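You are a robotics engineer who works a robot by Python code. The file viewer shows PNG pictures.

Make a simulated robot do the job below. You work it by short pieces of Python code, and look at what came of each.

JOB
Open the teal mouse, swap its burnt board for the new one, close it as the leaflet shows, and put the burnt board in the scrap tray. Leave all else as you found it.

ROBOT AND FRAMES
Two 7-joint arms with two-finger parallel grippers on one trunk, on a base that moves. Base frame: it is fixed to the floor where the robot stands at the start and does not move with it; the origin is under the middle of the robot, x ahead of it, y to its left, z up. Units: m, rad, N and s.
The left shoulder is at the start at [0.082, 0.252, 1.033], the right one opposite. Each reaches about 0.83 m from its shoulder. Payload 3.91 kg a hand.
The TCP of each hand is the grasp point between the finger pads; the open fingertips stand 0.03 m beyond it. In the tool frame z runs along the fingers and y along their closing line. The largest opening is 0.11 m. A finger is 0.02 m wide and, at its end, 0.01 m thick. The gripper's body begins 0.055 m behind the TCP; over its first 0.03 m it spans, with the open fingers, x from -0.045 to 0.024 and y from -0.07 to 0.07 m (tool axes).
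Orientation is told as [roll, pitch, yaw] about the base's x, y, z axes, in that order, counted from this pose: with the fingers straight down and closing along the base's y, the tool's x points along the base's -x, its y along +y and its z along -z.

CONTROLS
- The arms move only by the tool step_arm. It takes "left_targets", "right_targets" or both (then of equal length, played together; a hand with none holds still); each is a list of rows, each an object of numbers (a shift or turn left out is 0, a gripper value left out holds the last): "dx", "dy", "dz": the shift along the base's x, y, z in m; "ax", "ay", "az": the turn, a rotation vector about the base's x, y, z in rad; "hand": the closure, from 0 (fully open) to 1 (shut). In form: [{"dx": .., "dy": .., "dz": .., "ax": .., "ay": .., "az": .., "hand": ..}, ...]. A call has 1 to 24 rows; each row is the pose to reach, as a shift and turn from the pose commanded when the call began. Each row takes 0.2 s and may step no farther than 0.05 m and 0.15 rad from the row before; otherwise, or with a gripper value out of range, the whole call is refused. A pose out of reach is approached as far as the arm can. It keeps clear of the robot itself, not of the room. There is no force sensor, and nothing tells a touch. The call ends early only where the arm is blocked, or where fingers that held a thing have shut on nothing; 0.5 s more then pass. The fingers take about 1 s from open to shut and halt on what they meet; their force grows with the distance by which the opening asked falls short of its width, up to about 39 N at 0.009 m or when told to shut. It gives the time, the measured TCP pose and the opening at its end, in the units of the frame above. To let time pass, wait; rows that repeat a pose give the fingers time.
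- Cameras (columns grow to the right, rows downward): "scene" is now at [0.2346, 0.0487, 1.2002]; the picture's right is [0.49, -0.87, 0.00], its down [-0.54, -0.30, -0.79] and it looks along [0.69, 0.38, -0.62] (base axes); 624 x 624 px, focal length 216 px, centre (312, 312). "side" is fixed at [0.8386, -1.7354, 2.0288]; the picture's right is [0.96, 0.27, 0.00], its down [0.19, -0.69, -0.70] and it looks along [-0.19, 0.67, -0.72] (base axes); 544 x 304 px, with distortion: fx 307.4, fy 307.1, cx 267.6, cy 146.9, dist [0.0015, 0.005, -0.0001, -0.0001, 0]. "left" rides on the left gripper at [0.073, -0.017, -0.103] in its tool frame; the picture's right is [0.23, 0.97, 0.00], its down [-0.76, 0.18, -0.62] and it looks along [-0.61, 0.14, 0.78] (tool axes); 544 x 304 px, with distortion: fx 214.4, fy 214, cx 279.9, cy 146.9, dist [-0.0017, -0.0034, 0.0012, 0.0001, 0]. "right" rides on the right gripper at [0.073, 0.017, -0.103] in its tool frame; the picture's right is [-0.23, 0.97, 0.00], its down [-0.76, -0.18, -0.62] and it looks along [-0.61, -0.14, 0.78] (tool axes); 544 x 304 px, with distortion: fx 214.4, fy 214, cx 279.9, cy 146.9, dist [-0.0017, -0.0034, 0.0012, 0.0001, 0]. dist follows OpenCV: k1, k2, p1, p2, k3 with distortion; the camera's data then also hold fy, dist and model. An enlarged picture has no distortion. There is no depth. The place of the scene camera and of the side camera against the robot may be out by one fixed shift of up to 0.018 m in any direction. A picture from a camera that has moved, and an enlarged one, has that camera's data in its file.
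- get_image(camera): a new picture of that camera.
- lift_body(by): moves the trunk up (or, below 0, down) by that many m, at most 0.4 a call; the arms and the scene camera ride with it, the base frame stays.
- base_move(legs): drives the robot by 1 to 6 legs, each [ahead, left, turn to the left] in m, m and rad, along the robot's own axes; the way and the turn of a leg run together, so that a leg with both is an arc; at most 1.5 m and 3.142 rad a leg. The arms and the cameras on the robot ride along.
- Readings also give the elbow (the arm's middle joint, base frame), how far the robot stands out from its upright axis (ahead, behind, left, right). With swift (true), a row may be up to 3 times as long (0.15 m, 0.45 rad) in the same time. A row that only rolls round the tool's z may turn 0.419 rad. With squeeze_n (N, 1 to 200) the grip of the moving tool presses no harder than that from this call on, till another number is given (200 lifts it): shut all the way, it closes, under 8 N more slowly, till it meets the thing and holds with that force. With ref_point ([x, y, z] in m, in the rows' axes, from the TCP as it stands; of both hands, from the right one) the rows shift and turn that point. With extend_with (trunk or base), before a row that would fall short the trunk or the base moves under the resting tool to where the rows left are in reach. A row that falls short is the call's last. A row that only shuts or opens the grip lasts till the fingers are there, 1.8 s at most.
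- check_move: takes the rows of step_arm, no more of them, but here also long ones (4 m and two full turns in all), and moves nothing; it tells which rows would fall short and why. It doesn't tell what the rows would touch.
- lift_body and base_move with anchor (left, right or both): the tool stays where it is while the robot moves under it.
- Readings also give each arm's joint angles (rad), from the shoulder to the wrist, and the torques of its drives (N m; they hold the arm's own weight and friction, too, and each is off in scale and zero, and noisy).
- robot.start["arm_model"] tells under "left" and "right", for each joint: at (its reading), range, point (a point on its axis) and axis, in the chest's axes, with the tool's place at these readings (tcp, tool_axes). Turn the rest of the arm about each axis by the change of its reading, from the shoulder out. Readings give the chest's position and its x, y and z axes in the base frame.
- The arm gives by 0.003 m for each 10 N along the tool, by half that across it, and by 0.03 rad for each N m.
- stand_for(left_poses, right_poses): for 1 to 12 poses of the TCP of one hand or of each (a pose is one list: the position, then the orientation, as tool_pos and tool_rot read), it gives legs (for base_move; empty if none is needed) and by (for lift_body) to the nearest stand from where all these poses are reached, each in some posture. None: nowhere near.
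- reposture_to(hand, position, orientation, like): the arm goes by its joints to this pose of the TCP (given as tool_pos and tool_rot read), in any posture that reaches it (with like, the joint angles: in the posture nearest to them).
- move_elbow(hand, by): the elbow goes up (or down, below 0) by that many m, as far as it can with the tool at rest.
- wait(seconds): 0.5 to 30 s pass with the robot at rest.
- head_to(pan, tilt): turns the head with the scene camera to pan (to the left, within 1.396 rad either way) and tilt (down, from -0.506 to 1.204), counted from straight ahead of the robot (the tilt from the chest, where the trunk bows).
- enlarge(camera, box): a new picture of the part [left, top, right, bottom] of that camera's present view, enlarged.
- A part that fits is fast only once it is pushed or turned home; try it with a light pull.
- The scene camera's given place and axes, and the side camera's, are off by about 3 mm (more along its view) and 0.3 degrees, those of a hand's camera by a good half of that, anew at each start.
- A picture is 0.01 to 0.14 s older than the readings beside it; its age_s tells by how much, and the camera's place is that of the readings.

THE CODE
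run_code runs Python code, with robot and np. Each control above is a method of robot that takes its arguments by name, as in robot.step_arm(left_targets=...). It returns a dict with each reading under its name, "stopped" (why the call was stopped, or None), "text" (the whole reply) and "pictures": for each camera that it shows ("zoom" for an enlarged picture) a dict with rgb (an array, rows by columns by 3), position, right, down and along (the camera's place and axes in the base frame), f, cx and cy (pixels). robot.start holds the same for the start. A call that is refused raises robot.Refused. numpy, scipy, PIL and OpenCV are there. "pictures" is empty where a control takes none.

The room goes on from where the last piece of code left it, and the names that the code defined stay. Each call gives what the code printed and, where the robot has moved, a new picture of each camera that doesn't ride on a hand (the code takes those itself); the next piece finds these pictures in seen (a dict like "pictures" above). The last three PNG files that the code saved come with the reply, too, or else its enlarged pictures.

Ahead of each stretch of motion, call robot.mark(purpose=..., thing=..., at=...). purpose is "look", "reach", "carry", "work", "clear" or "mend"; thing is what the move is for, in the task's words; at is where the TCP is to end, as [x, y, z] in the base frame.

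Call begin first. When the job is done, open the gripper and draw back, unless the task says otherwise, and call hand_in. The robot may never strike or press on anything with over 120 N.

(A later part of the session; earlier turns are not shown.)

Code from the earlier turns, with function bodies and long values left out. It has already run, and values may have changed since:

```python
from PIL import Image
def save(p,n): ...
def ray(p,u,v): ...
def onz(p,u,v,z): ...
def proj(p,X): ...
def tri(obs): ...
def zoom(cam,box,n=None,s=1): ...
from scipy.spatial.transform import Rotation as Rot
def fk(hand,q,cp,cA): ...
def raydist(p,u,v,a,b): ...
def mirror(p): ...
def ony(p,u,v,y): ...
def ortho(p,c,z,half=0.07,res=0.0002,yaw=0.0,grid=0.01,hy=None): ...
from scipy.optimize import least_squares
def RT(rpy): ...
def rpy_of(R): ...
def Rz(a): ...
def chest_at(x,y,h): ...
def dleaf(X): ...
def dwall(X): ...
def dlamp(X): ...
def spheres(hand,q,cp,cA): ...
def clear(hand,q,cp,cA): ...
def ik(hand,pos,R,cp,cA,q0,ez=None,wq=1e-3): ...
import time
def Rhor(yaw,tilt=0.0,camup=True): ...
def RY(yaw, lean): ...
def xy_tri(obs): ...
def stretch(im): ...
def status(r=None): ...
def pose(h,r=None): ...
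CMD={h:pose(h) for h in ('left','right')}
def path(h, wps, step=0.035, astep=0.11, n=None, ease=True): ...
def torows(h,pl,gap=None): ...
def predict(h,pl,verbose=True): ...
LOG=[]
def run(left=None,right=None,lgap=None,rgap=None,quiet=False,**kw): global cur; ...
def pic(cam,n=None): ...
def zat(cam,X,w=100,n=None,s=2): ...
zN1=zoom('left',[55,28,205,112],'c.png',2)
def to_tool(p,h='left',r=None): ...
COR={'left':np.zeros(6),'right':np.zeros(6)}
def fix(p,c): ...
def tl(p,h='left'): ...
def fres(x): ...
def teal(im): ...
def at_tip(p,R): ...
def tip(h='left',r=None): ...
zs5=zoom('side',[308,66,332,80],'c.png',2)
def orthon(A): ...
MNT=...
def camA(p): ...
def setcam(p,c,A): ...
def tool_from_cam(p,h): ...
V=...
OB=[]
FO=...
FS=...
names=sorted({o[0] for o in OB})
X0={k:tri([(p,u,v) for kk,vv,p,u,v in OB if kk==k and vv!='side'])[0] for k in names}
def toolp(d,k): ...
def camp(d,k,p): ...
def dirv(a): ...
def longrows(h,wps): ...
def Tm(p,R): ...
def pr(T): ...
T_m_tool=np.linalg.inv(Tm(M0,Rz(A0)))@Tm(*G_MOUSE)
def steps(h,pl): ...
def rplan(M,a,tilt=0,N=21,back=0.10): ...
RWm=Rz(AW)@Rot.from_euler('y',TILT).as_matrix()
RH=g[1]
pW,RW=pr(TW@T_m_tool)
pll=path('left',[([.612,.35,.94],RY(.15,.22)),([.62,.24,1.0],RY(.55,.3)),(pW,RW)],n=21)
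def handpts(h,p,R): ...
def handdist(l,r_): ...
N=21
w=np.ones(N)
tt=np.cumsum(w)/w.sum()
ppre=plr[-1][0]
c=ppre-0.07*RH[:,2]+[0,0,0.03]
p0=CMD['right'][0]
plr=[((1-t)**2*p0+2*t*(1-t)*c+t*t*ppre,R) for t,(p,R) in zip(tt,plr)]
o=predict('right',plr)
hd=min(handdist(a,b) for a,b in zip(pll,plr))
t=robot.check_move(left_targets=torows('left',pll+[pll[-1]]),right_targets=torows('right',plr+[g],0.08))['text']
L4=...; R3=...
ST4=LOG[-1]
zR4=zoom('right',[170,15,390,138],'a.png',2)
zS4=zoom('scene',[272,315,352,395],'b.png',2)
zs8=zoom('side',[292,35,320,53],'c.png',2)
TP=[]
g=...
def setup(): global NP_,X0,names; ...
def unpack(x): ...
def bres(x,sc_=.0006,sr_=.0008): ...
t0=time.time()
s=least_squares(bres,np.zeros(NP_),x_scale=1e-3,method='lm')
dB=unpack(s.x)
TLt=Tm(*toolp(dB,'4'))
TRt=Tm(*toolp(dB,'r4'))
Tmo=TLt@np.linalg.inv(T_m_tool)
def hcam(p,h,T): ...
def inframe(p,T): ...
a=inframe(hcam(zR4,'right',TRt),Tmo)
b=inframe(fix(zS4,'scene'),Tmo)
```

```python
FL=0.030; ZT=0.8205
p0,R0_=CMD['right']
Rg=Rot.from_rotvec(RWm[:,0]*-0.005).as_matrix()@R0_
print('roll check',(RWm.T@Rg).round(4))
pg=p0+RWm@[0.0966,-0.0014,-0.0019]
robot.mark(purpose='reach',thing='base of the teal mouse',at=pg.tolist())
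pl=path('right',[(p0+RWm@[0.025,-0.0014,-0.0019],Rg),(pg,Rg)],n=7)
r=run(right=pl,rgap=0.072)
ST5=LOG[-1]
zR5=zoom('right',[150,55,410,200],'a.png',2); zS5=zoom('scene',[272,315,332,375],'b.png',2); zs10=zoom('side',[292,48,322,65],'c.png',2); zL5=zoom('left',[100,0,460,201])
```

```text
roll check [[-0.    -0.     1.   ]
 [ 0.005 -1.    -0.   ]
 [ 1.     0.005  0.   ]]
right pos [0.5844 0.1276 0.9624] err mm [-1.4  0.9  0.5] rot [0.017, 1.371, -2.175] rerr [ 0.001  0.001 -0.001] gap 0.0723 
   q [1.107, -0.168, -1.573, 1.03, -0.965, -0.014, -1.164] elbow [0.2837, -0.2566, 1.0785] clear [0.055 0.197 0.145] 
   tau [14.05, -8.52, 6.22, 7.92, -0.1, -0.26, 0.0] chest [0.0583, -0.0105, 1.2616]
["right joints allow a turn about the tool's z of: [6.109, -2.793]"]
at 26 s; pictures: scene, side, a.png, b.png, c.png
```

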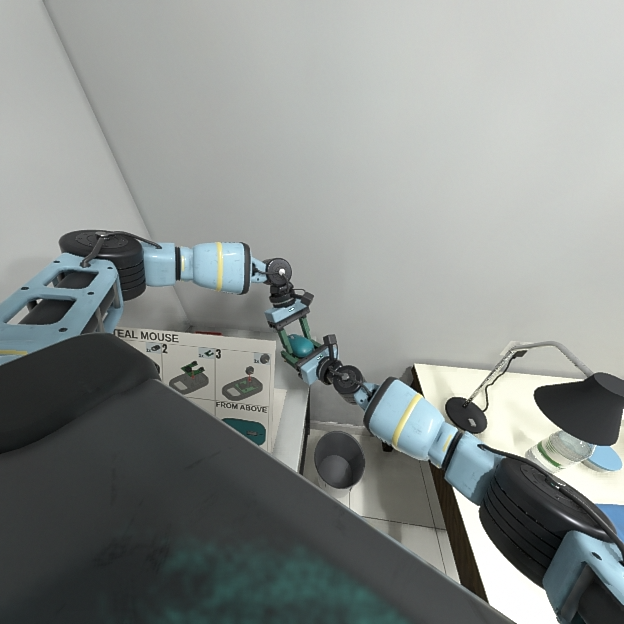

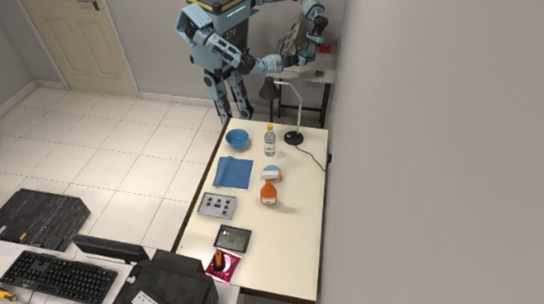

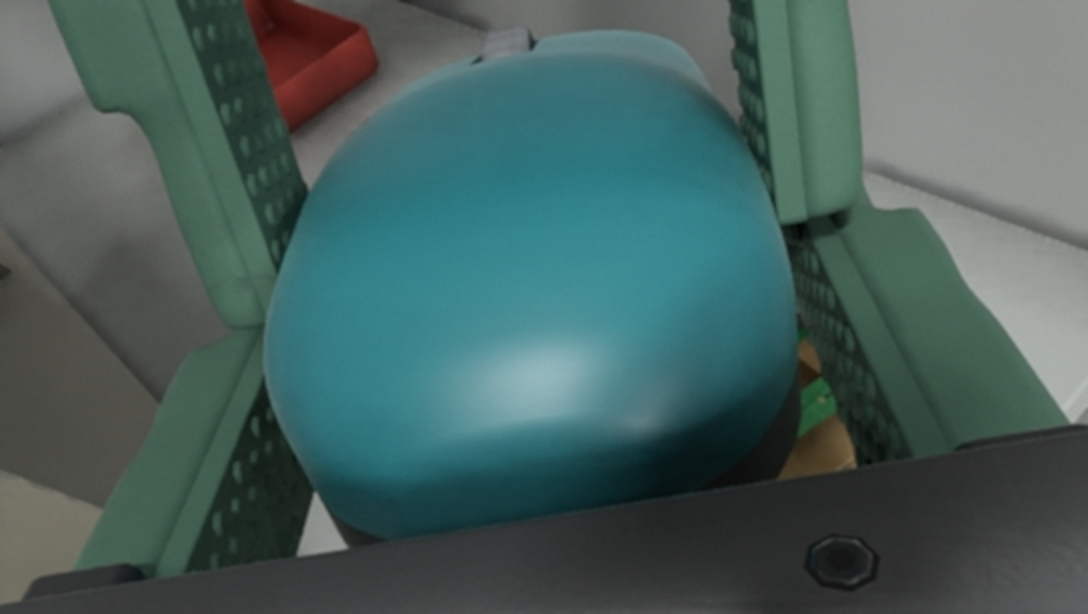

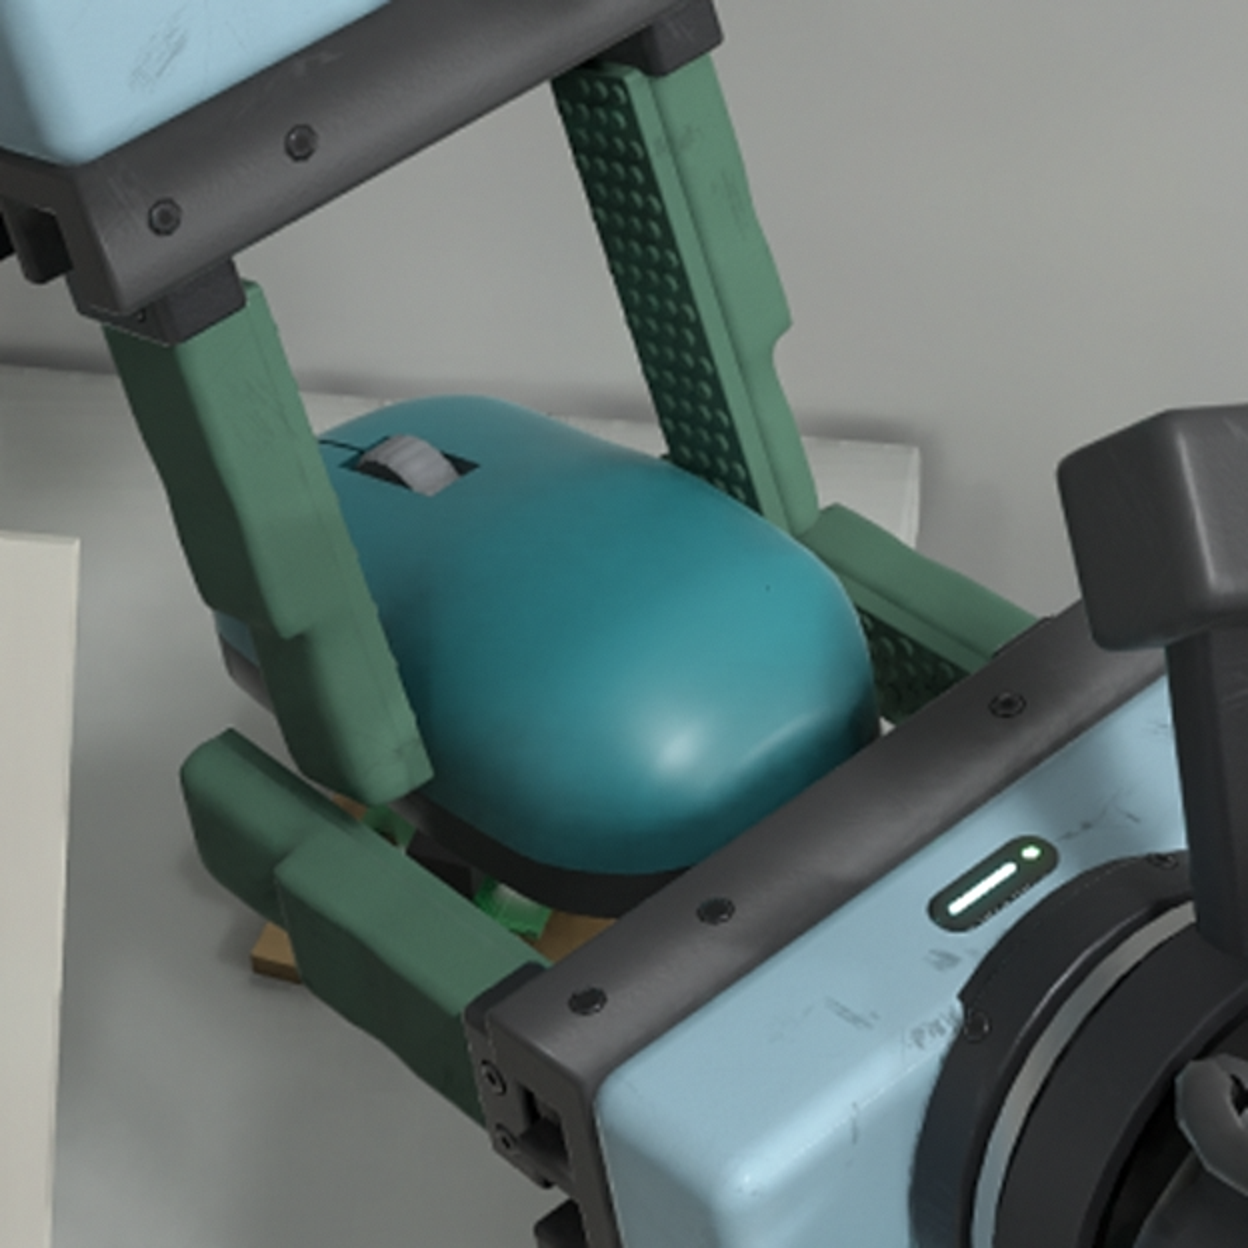

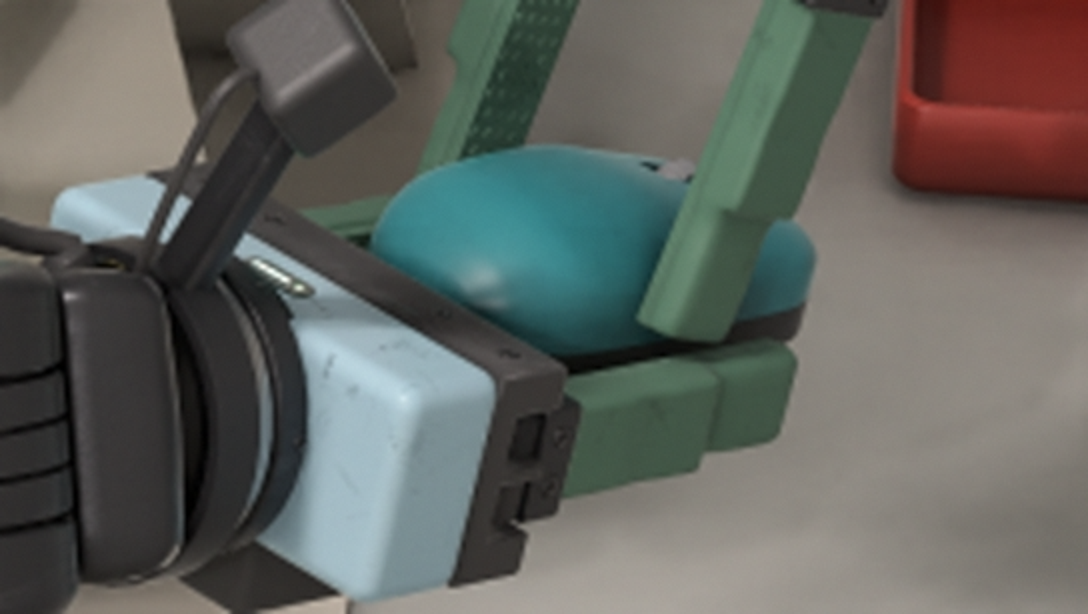

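```python
FW=0.0097; FD=0.0011; SC=dB['screw']
def fpt(sx,sy,g): return np.array([sx*FW,sy*(g/2+FD),FL])
def spt(i): return np.array([SC[0],np.sign(i)*SC[abs(i)],SC[3]])
def fitT(T0,obs,sp=0.001,sr=0.003,verbose=True):
    # obs: (picture in the parent frame, point in the body, u, v) with u,v in 2x pixels; or a function of T giving residuals
    def mk(x): return Tm(T0[:3,3]+T0[:3,:3]@x[:3],T0[:3,:3]@Rot.from_rotvec(x[3:]).as_matrix())
    def f(x):
        T=mk(x); e=[]
        for o in obs:
            if callable(o): e+=list(o(T))
            else: p,X,u,v=o; e+=list((proj(p,T[:3,:3]@np.array(X)+T[:3,3])[0]*2-[u,v])/1.3)
        return np.r_[e,x[:3]/sp,x[3:]/sr]
    s=least_squares(f,np.zeros(6),x_scale=1e-3,method='lm')
    if verbose: print('res',s.fun.round(1),'sd mm/mrad',(np.sqrt(np.diag(np.linalg.inv(s.jac.T@s.jac)))*1000).round(2))
    return mk(s.x)
def xf(T,X): return np.asarray(X)@T[:3,:3].T+T[:3,3]
inv=np.linalg.inv
def show(T,Rref=np.eye(3)): return f'pos mm {(T[:3,3]*1000).round(2)} rot mrad {(Rot.from_matrix(T[:3,:3]@Rref.T).as_rotvec()*1000).round(1)}'
RHm=np.array([[0,0,1.],[0,-1,0],[1,0,0]])
b=fix(zS5,'scene'); c=fix(zs10,'side')
obs=[(b,spt(-2),587,1001),(b,spt(-1),715,910),(b,spt(1),1007,704),(b,fpt(1,-1,.0723),231,729),(c,spt(2),508,353),(c,spt(1),441,314),(c,spt(-1),277,217),
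 lambda T:(proj(hcam(zR5,'right',T),xf(TLt,fpt(1,-1,.0591)))[0]*2-[780,224])/1.5]
TR5=fitT(Tm(*tool_from_cam(zR5,'right')),obs)
print(show(inv(Tmo)@TR5,RHm))
Image.fromarray(ortho(inframe(hcam(zL5,'left',TLt),Tmo),[-0.01,0],0.006,res=0.00014,hy=0.055)).save('a.png')
```

```text
res [-0.2 -0.3  0.3  0.1  0.7  0.2 -1.4 -0.5  0.7 -0.  -0.5 -0.7 -0.1  0.6
 -0.6 -1.1  1.8 -0.4  0.8 -0.1 -0.6 -1. ] sd mm/mrad [0.14 0.12 0.14 1.48 1.76 1.94]
pos mm [-7.71  0.53 -3.81] rot mrad [-3.   1.6 -3.4]
at 26 s; pictures: a.png
```

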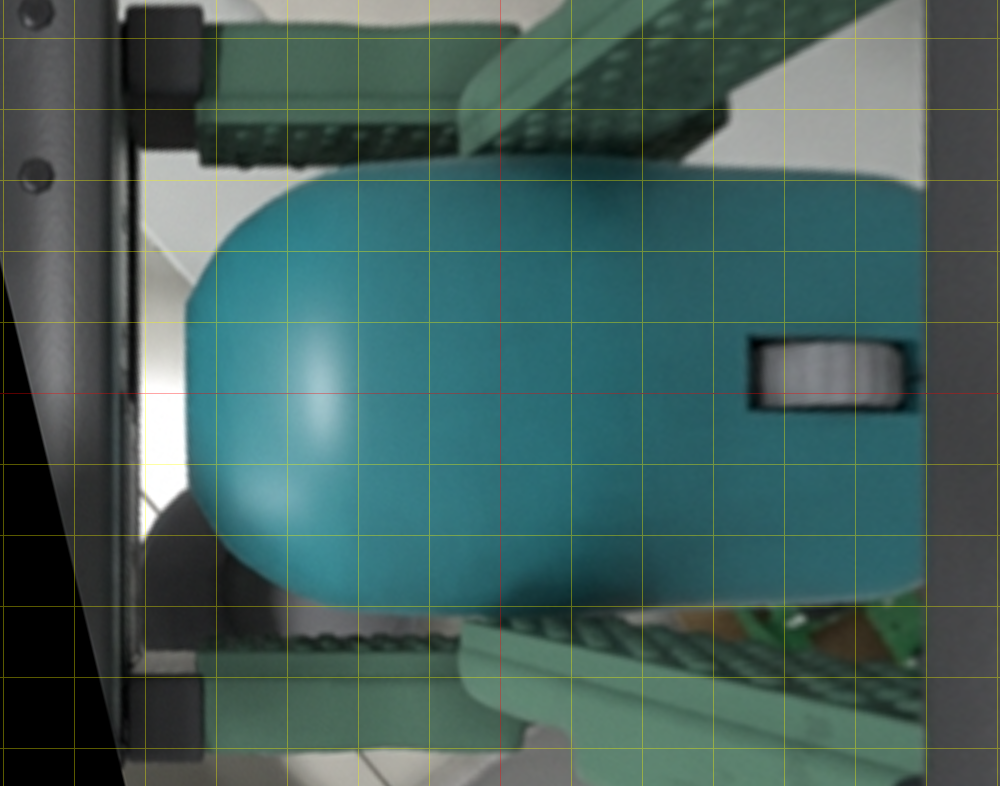

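```python
p0,R0_=CMD['right']; p1=p0+RWm@[0,-0.001,0]
robot.mark(purpose='reach',thing='base of the teal mouse',at=p1.tolist())
r=run(right=[(p1,R0_),(p1,R0_)],rgap=[0.066,0.0],squeeze_n=200); ST6=LOG[-1]
print(r['left_finger_gap'],r['left_joint torques'],r['left_tool_pos'])
zR6=zoom('right',[150,55,410,200],'a.png',2); zS6=zoom('scene',[272,315,332,375],'b.png',2); zs11=zoom('side',[292,48,322,65],'c.png',2); zL6=zoom('left',[100,0,460,201])
```

```text
right pos [0.585  0.1267 0.9625] err mm [-1.6  0.6  0.6] rot [0.028, 1.37, -2.164] rerr [-0.001 -0.    -0.001] gap 0.0592 
   q [1.101, -0.166, -1.562, 1.025, -0.972, -0.007, -1.169] elbow [0.2851, -0.2526, 1.0804] clear [0.058 0.195 0.146] 
   tau [14.79, -8.47, 6.89, 8.52, -0.12, -0.41, 0.07] chest [0.0584, -0.0106, 1.2616]
["right joints allow a turn about the tool's z of: [6.283, -3.665]"]
0.0591 [22.36, -1.42, 8.52, -1.71, 0.34, -0.02, -0.22] [0.5946, 0.1395, 1.0046]
at 27 s; pictures: scene, side, a.png, b.png, c.png
```

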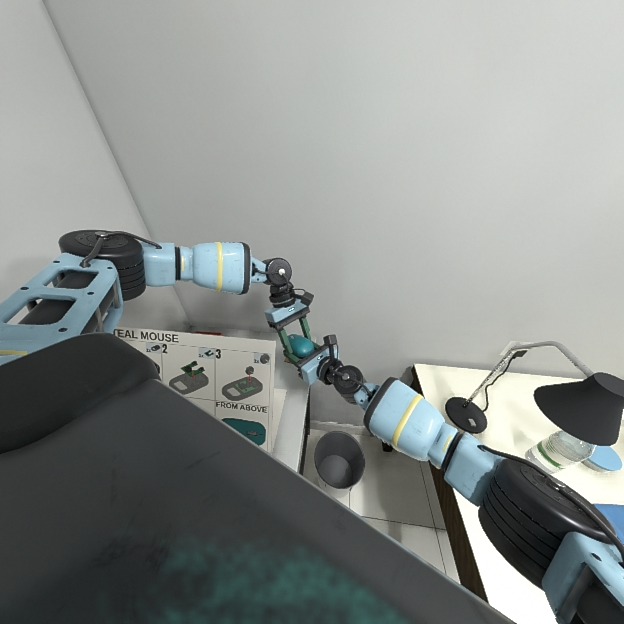

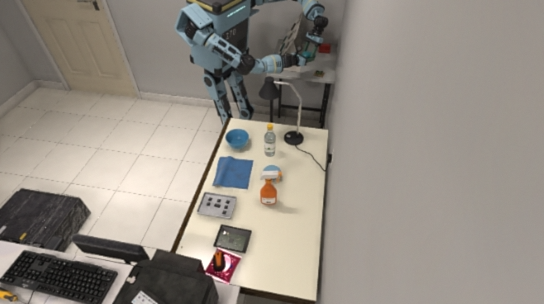

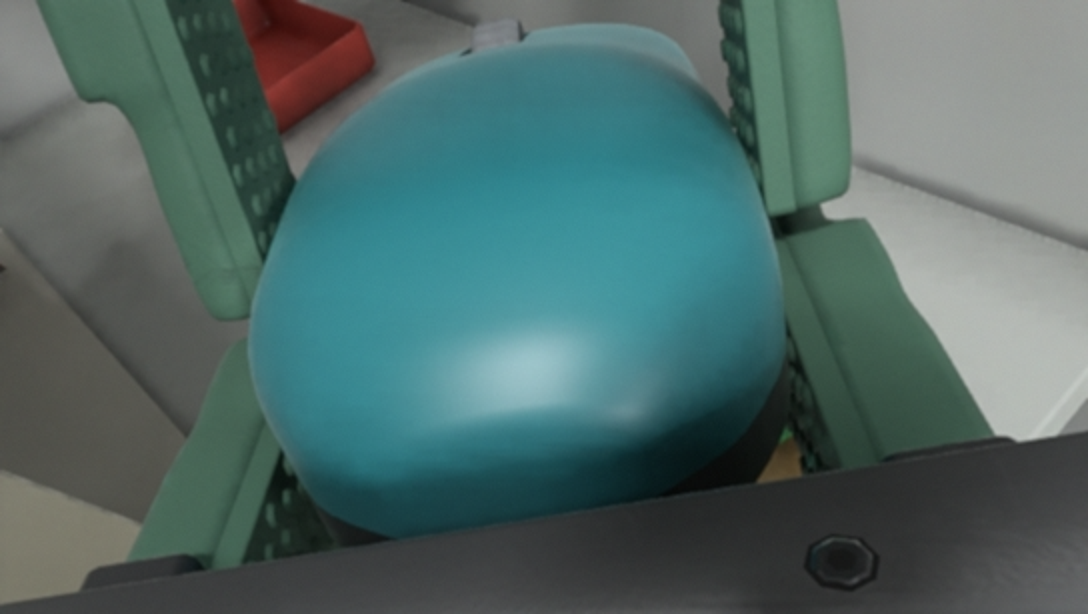

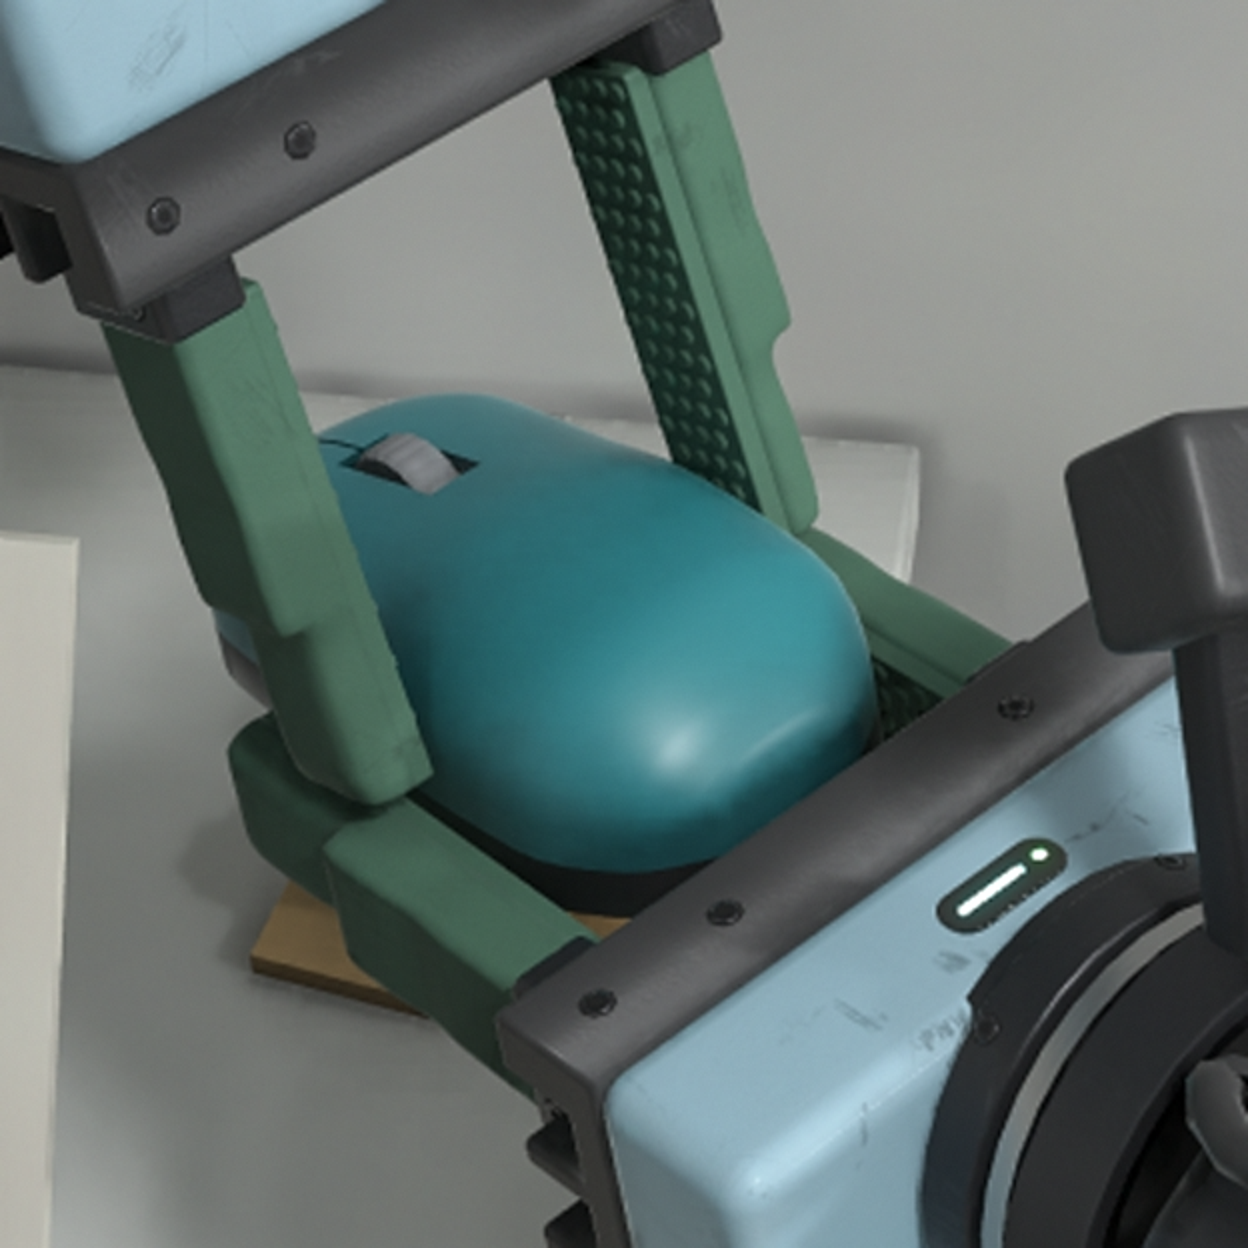

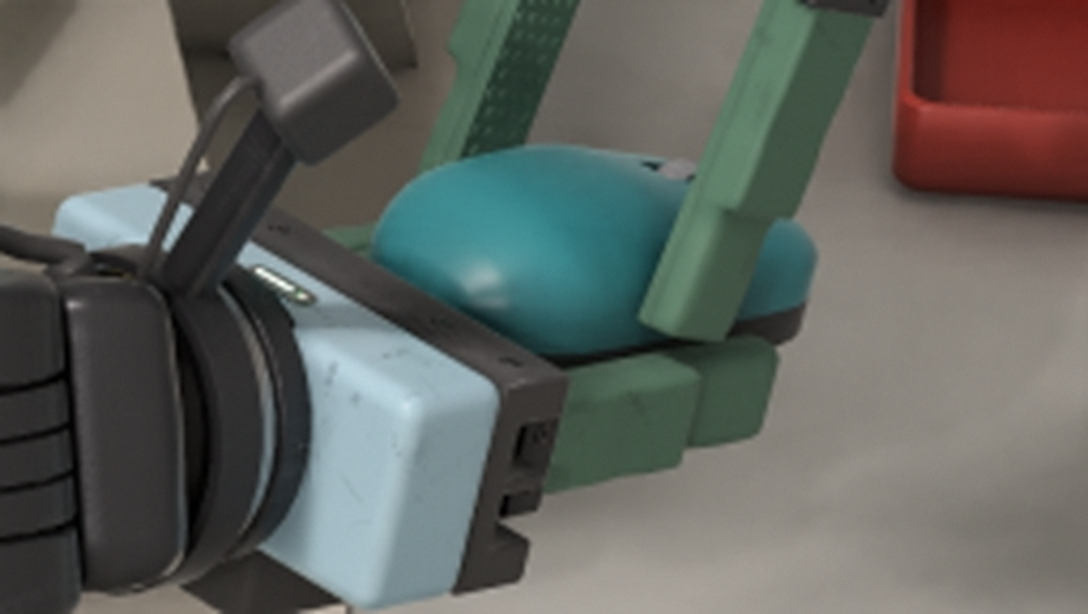

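```python
G_TOPW=CMD['left']; G_RW=CMD['right']
UP=RWm[:,2]; p0,R0_=CMD['left']
robot.mark(purpose='work',thing='top shell of the teal mouse',at=(p0+.008*UP).tolist())
r=run(left=path('left',[(p0+.008*UP,None)],n=5,ease=False))
print(r['right_finger_gap'],r['right_joint torques'],r['right_tool_pos'])
zR7=zoom('right',[150,55,410,200],'a.png',2); zS7=zoom('scene',[272,315,332,375],'b.png',1); zs12=zoom('side',[292,48,322,65],'c.png',2)
```

```text
left pos [0.5969 0.1413 1.0126] err mm [ 1.3 -0.5 -0.9] rot [-0.001, 0.418, 0.948] rerr [ 0.001 -0.002 -0.002] gap 0.0591 
   q [1.833, 0.96, -1.984, 1.564, -1.051, 1.194, -1.471] elbow [0.4288, 0.4096, 1.2749] clear [0.057 0.095 0.454] 
   tau [22.71, -1.53, 8.79, -2.22, 0.4, -0.03, -0.25] chest [0.0584, -0.0106, 1.2616]
["left joints allow a turn about the tool's z of: [1.571, -4.712]"]
0.0592 [14.86, -8.31, 6.2, 8.48, -0.12, -0.28, 0.13] [0.5851, 0.1265, 0.9623]
at 28 s; pictures: scene, side, a.png, b.png, c.png
```

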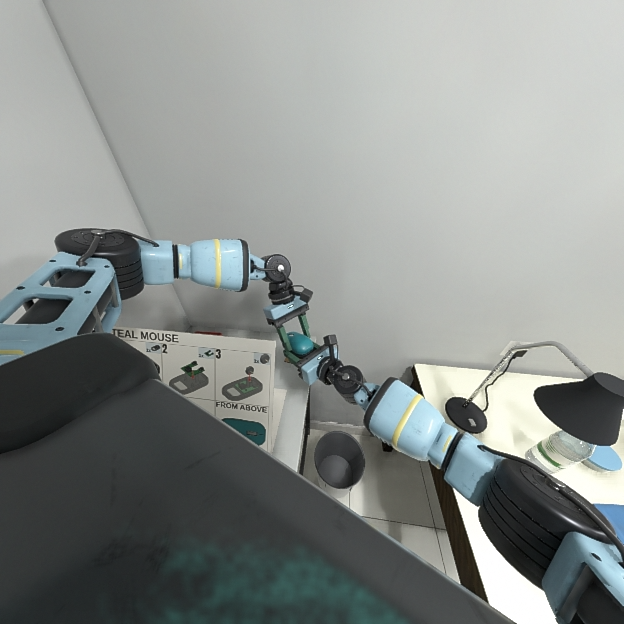

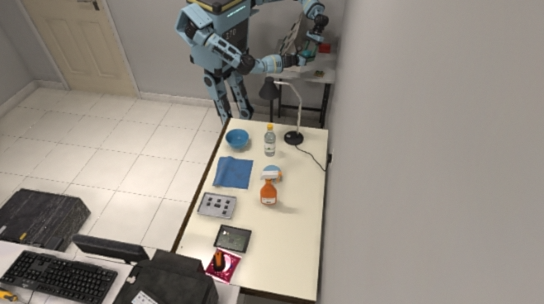

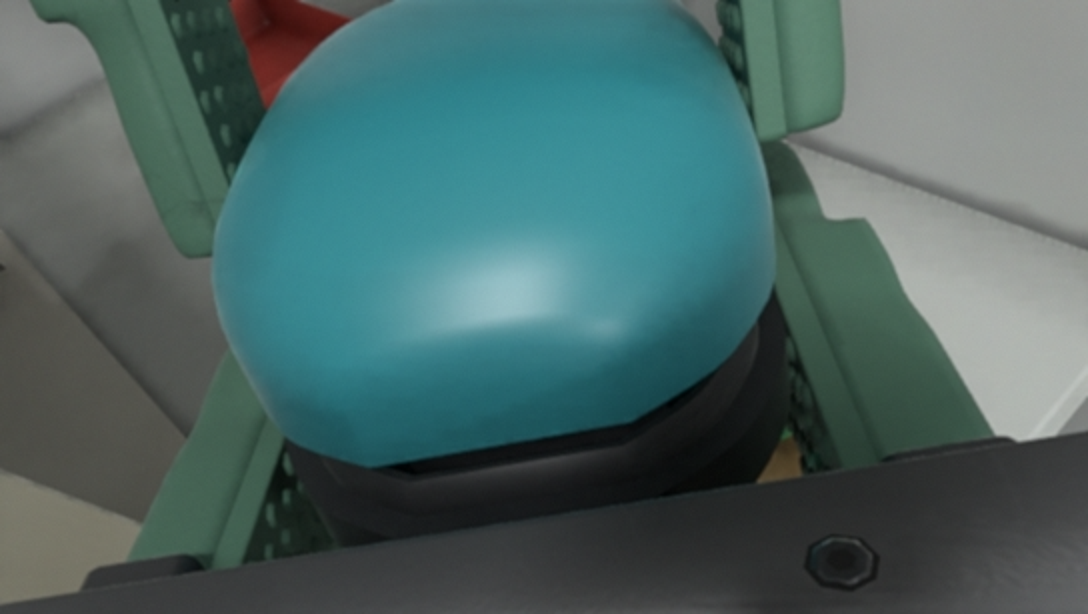

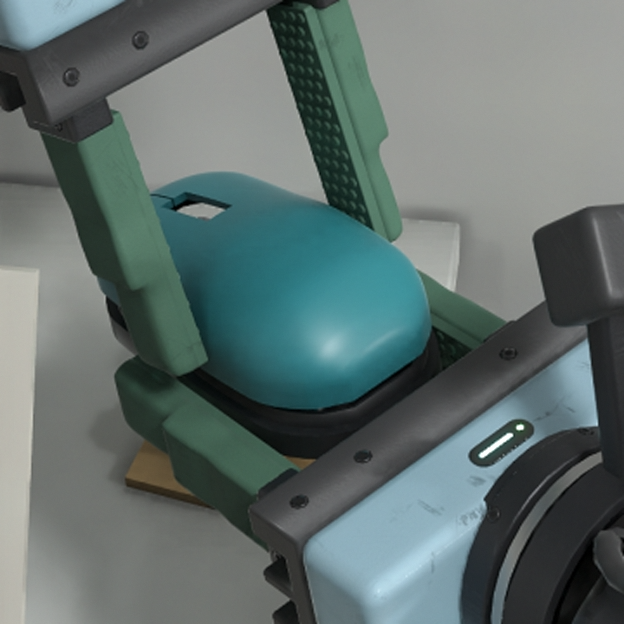

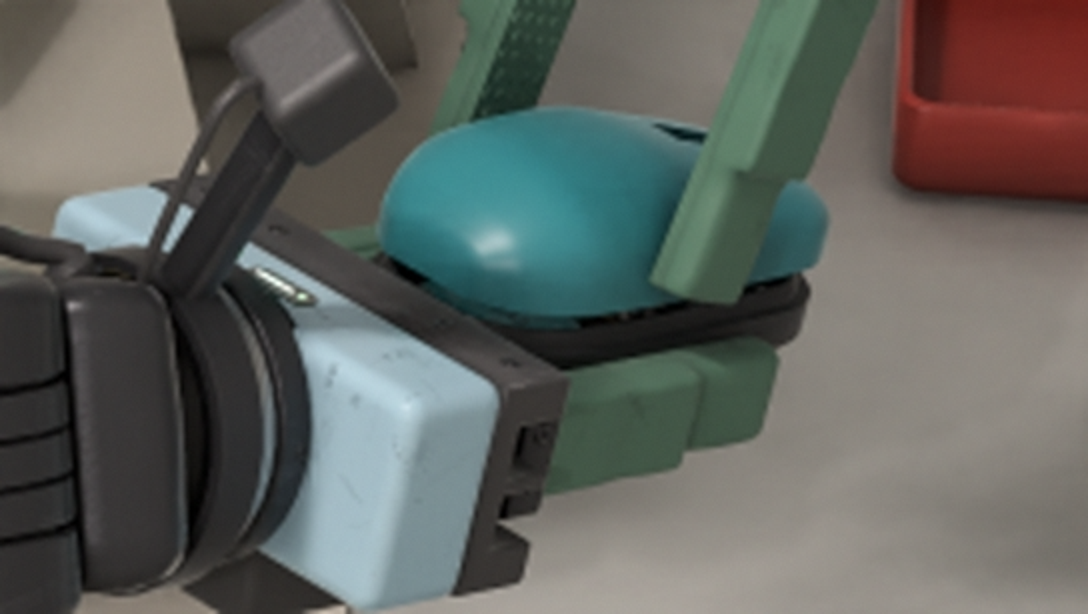

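```python
p0,R0_=G_TOPW
PT=np.array([.645,.383,.8552]); RTp=RY(0.2,0.22)
pl=path('left',[(p0+.04*UP,R0_),([.63,.24,1.03],RY(.6,.3)),([.645,.365,.93],RY(.25,.22)),(PT+[0,0,.02],RTp)],step=0.03)
pl+=[(PT+[0,0,.008],RTp),(PT+[0,0,.002],RTp),(PT,RTp)]
o=predict('left',pl); print(steps('left',pl))
robot.mark(purpose='carry',thing='top shell of the teal mouse',at=PT.tolist())
r=run(left=pl); ST7=LOG[-1]
zM5=zoom('left',[100,0,460,201]); zR8=zoom('right',[160,45,400,180],'a.png',2); zS8=zoom('scene',[278,328,322,372],'b.png',2); zs13=zoom('side',[305,46,335,63],'c.png',2)
```

```text
left rows 17 min clear [0.027 0.034 0.458] err 0.0 q end [ 1.48  0.96 -2.03  0.91 -1.16  1.2  -2.8 ] elbow [0.422 0.411 1.199]
(np.float64(0.031294170389435924), 0.09833233827169598)
left pos [0.6448 0.3814 0.8539] err mm [-0.2 -1.6 -1.3] rot [0.004, 0.222, 0.201] rerr [0.003 0.003 0.   ] gap 0.0591 
   q [1.463, 0.948, -2.007, 0.894, -1.176, 1.211, -2.8] elbow [0.4205, 0.4101, 1.1968] clear [0.026 0.032 0.649] 
   tau [21.26, 3.76, 5.39, -3.09, 0.04, 0.05, -0.25] chest [0.0582, -0.0106, 1.2617]
["left joints allow a turn about the tool's z of: [0.175, -5.934]"]
at 32 s; pictures: scene, side, a.png, b.png, c.png
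```

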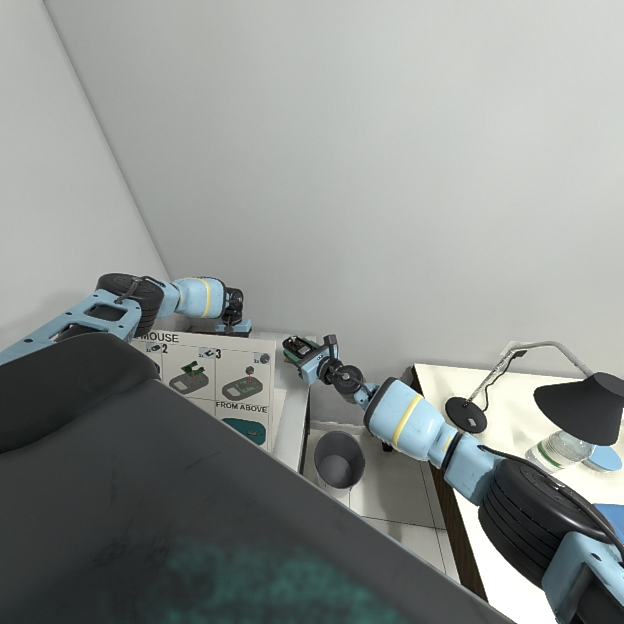

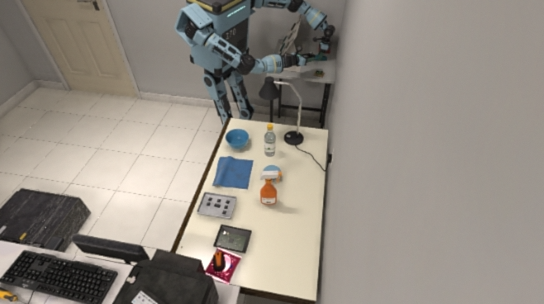

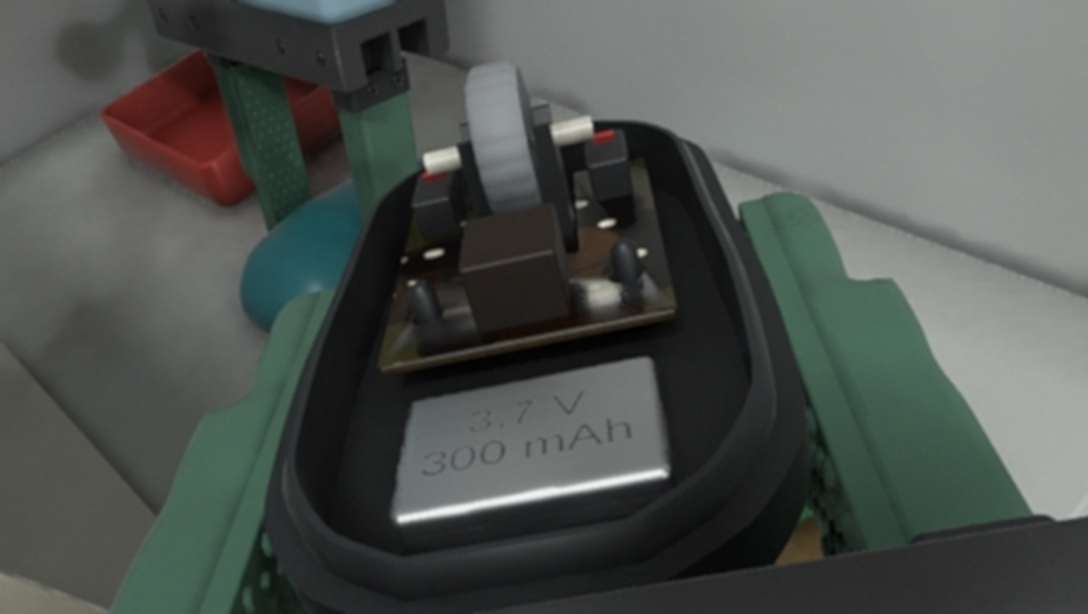

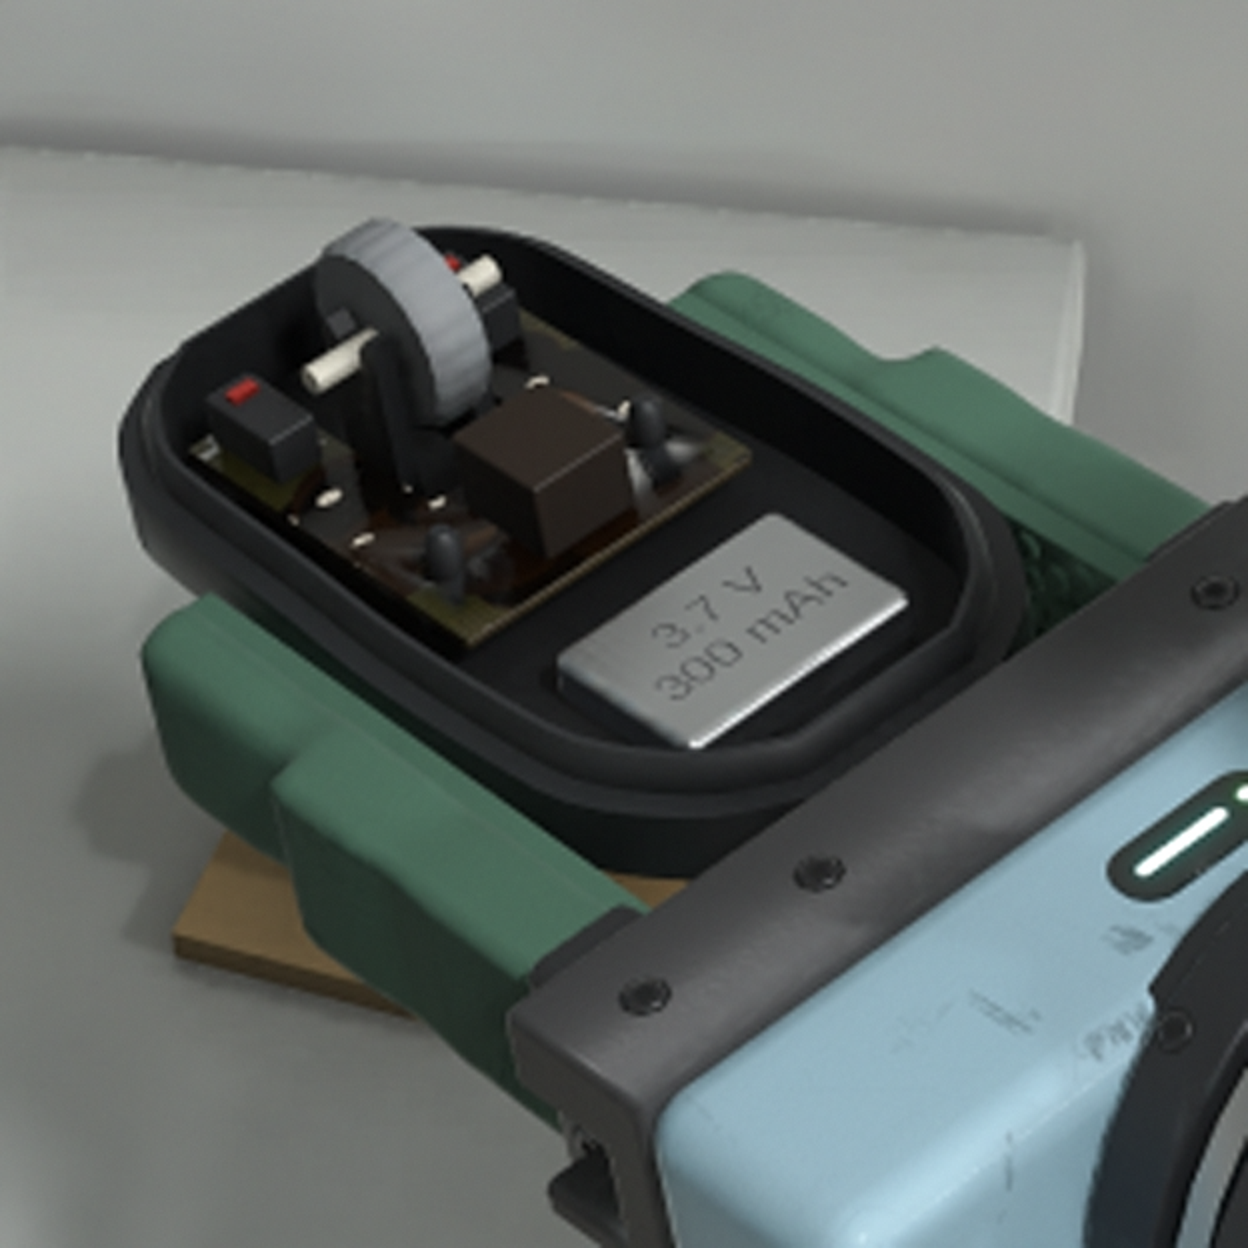

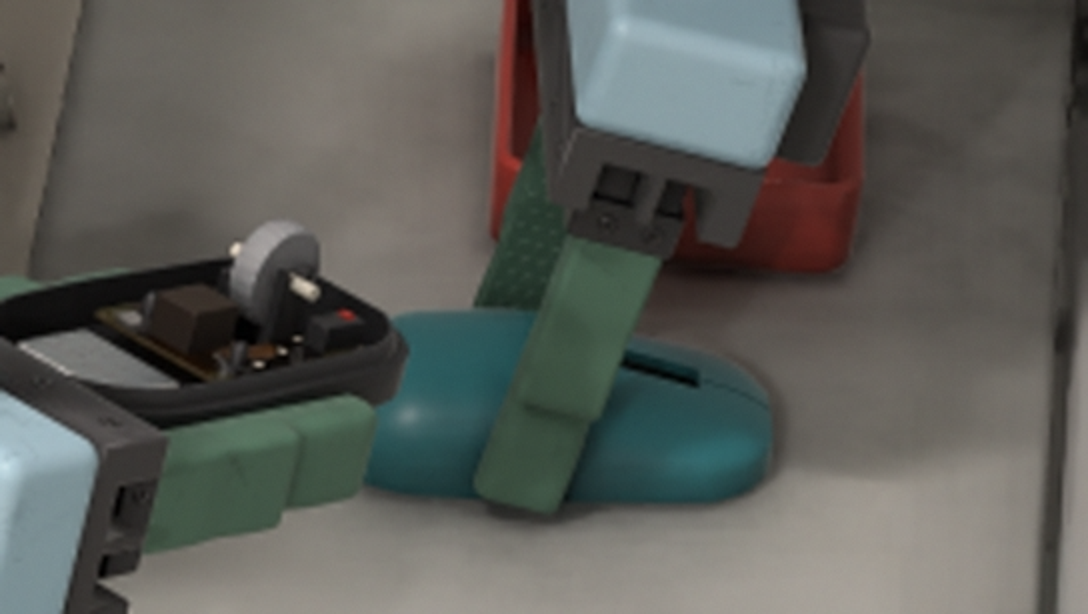

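```python
def gam(p,n,g=0.6,s=2):
    im=(255*(p['rgb']/255.)**g).astype(np.uint8); Image.fromarray(im).resize((im.shape[1]*s,im.shape[0]*s),Image.BICUBIC).save(n)
def zavg(cam,box,n=None,k=3,g=0.7,s=2):
    ps=[zoom(cam,box) for i in range(k)]; p=dict(ps[-1]); p['rgb']=np.mean([q['rgb'] for q in ps],0).round().astype(np.uint8)
    if n: gam(p,n,g,s)
    return p
BOXRA=[222,52,322,108]; BOXRB=[224,84,324,140]; BOXS=[282,333,308,359]; BOXD=[304,50,318,58]
refRA=zavg('right',BOXRA,'a.png'); refRB=zavg('right',BOXRB,'b.png'); refS=zavg('scene',BOXS,'c.png'); refD=zavg('side',BOXD)
print(refRA['position'],zR6['position'],zS8['position'],zS6['position'],zS5['position'])
```

```text
[0.5493 0.0449 1.0534] [0.5492 0.0448 1.0532] [0.1811 0.0035 1.4437] [0.1813 0.0036 1.4436] [0.1812 0.0036 1.4436]
at 32 s; pictures: a.png, b.png, c.png
```

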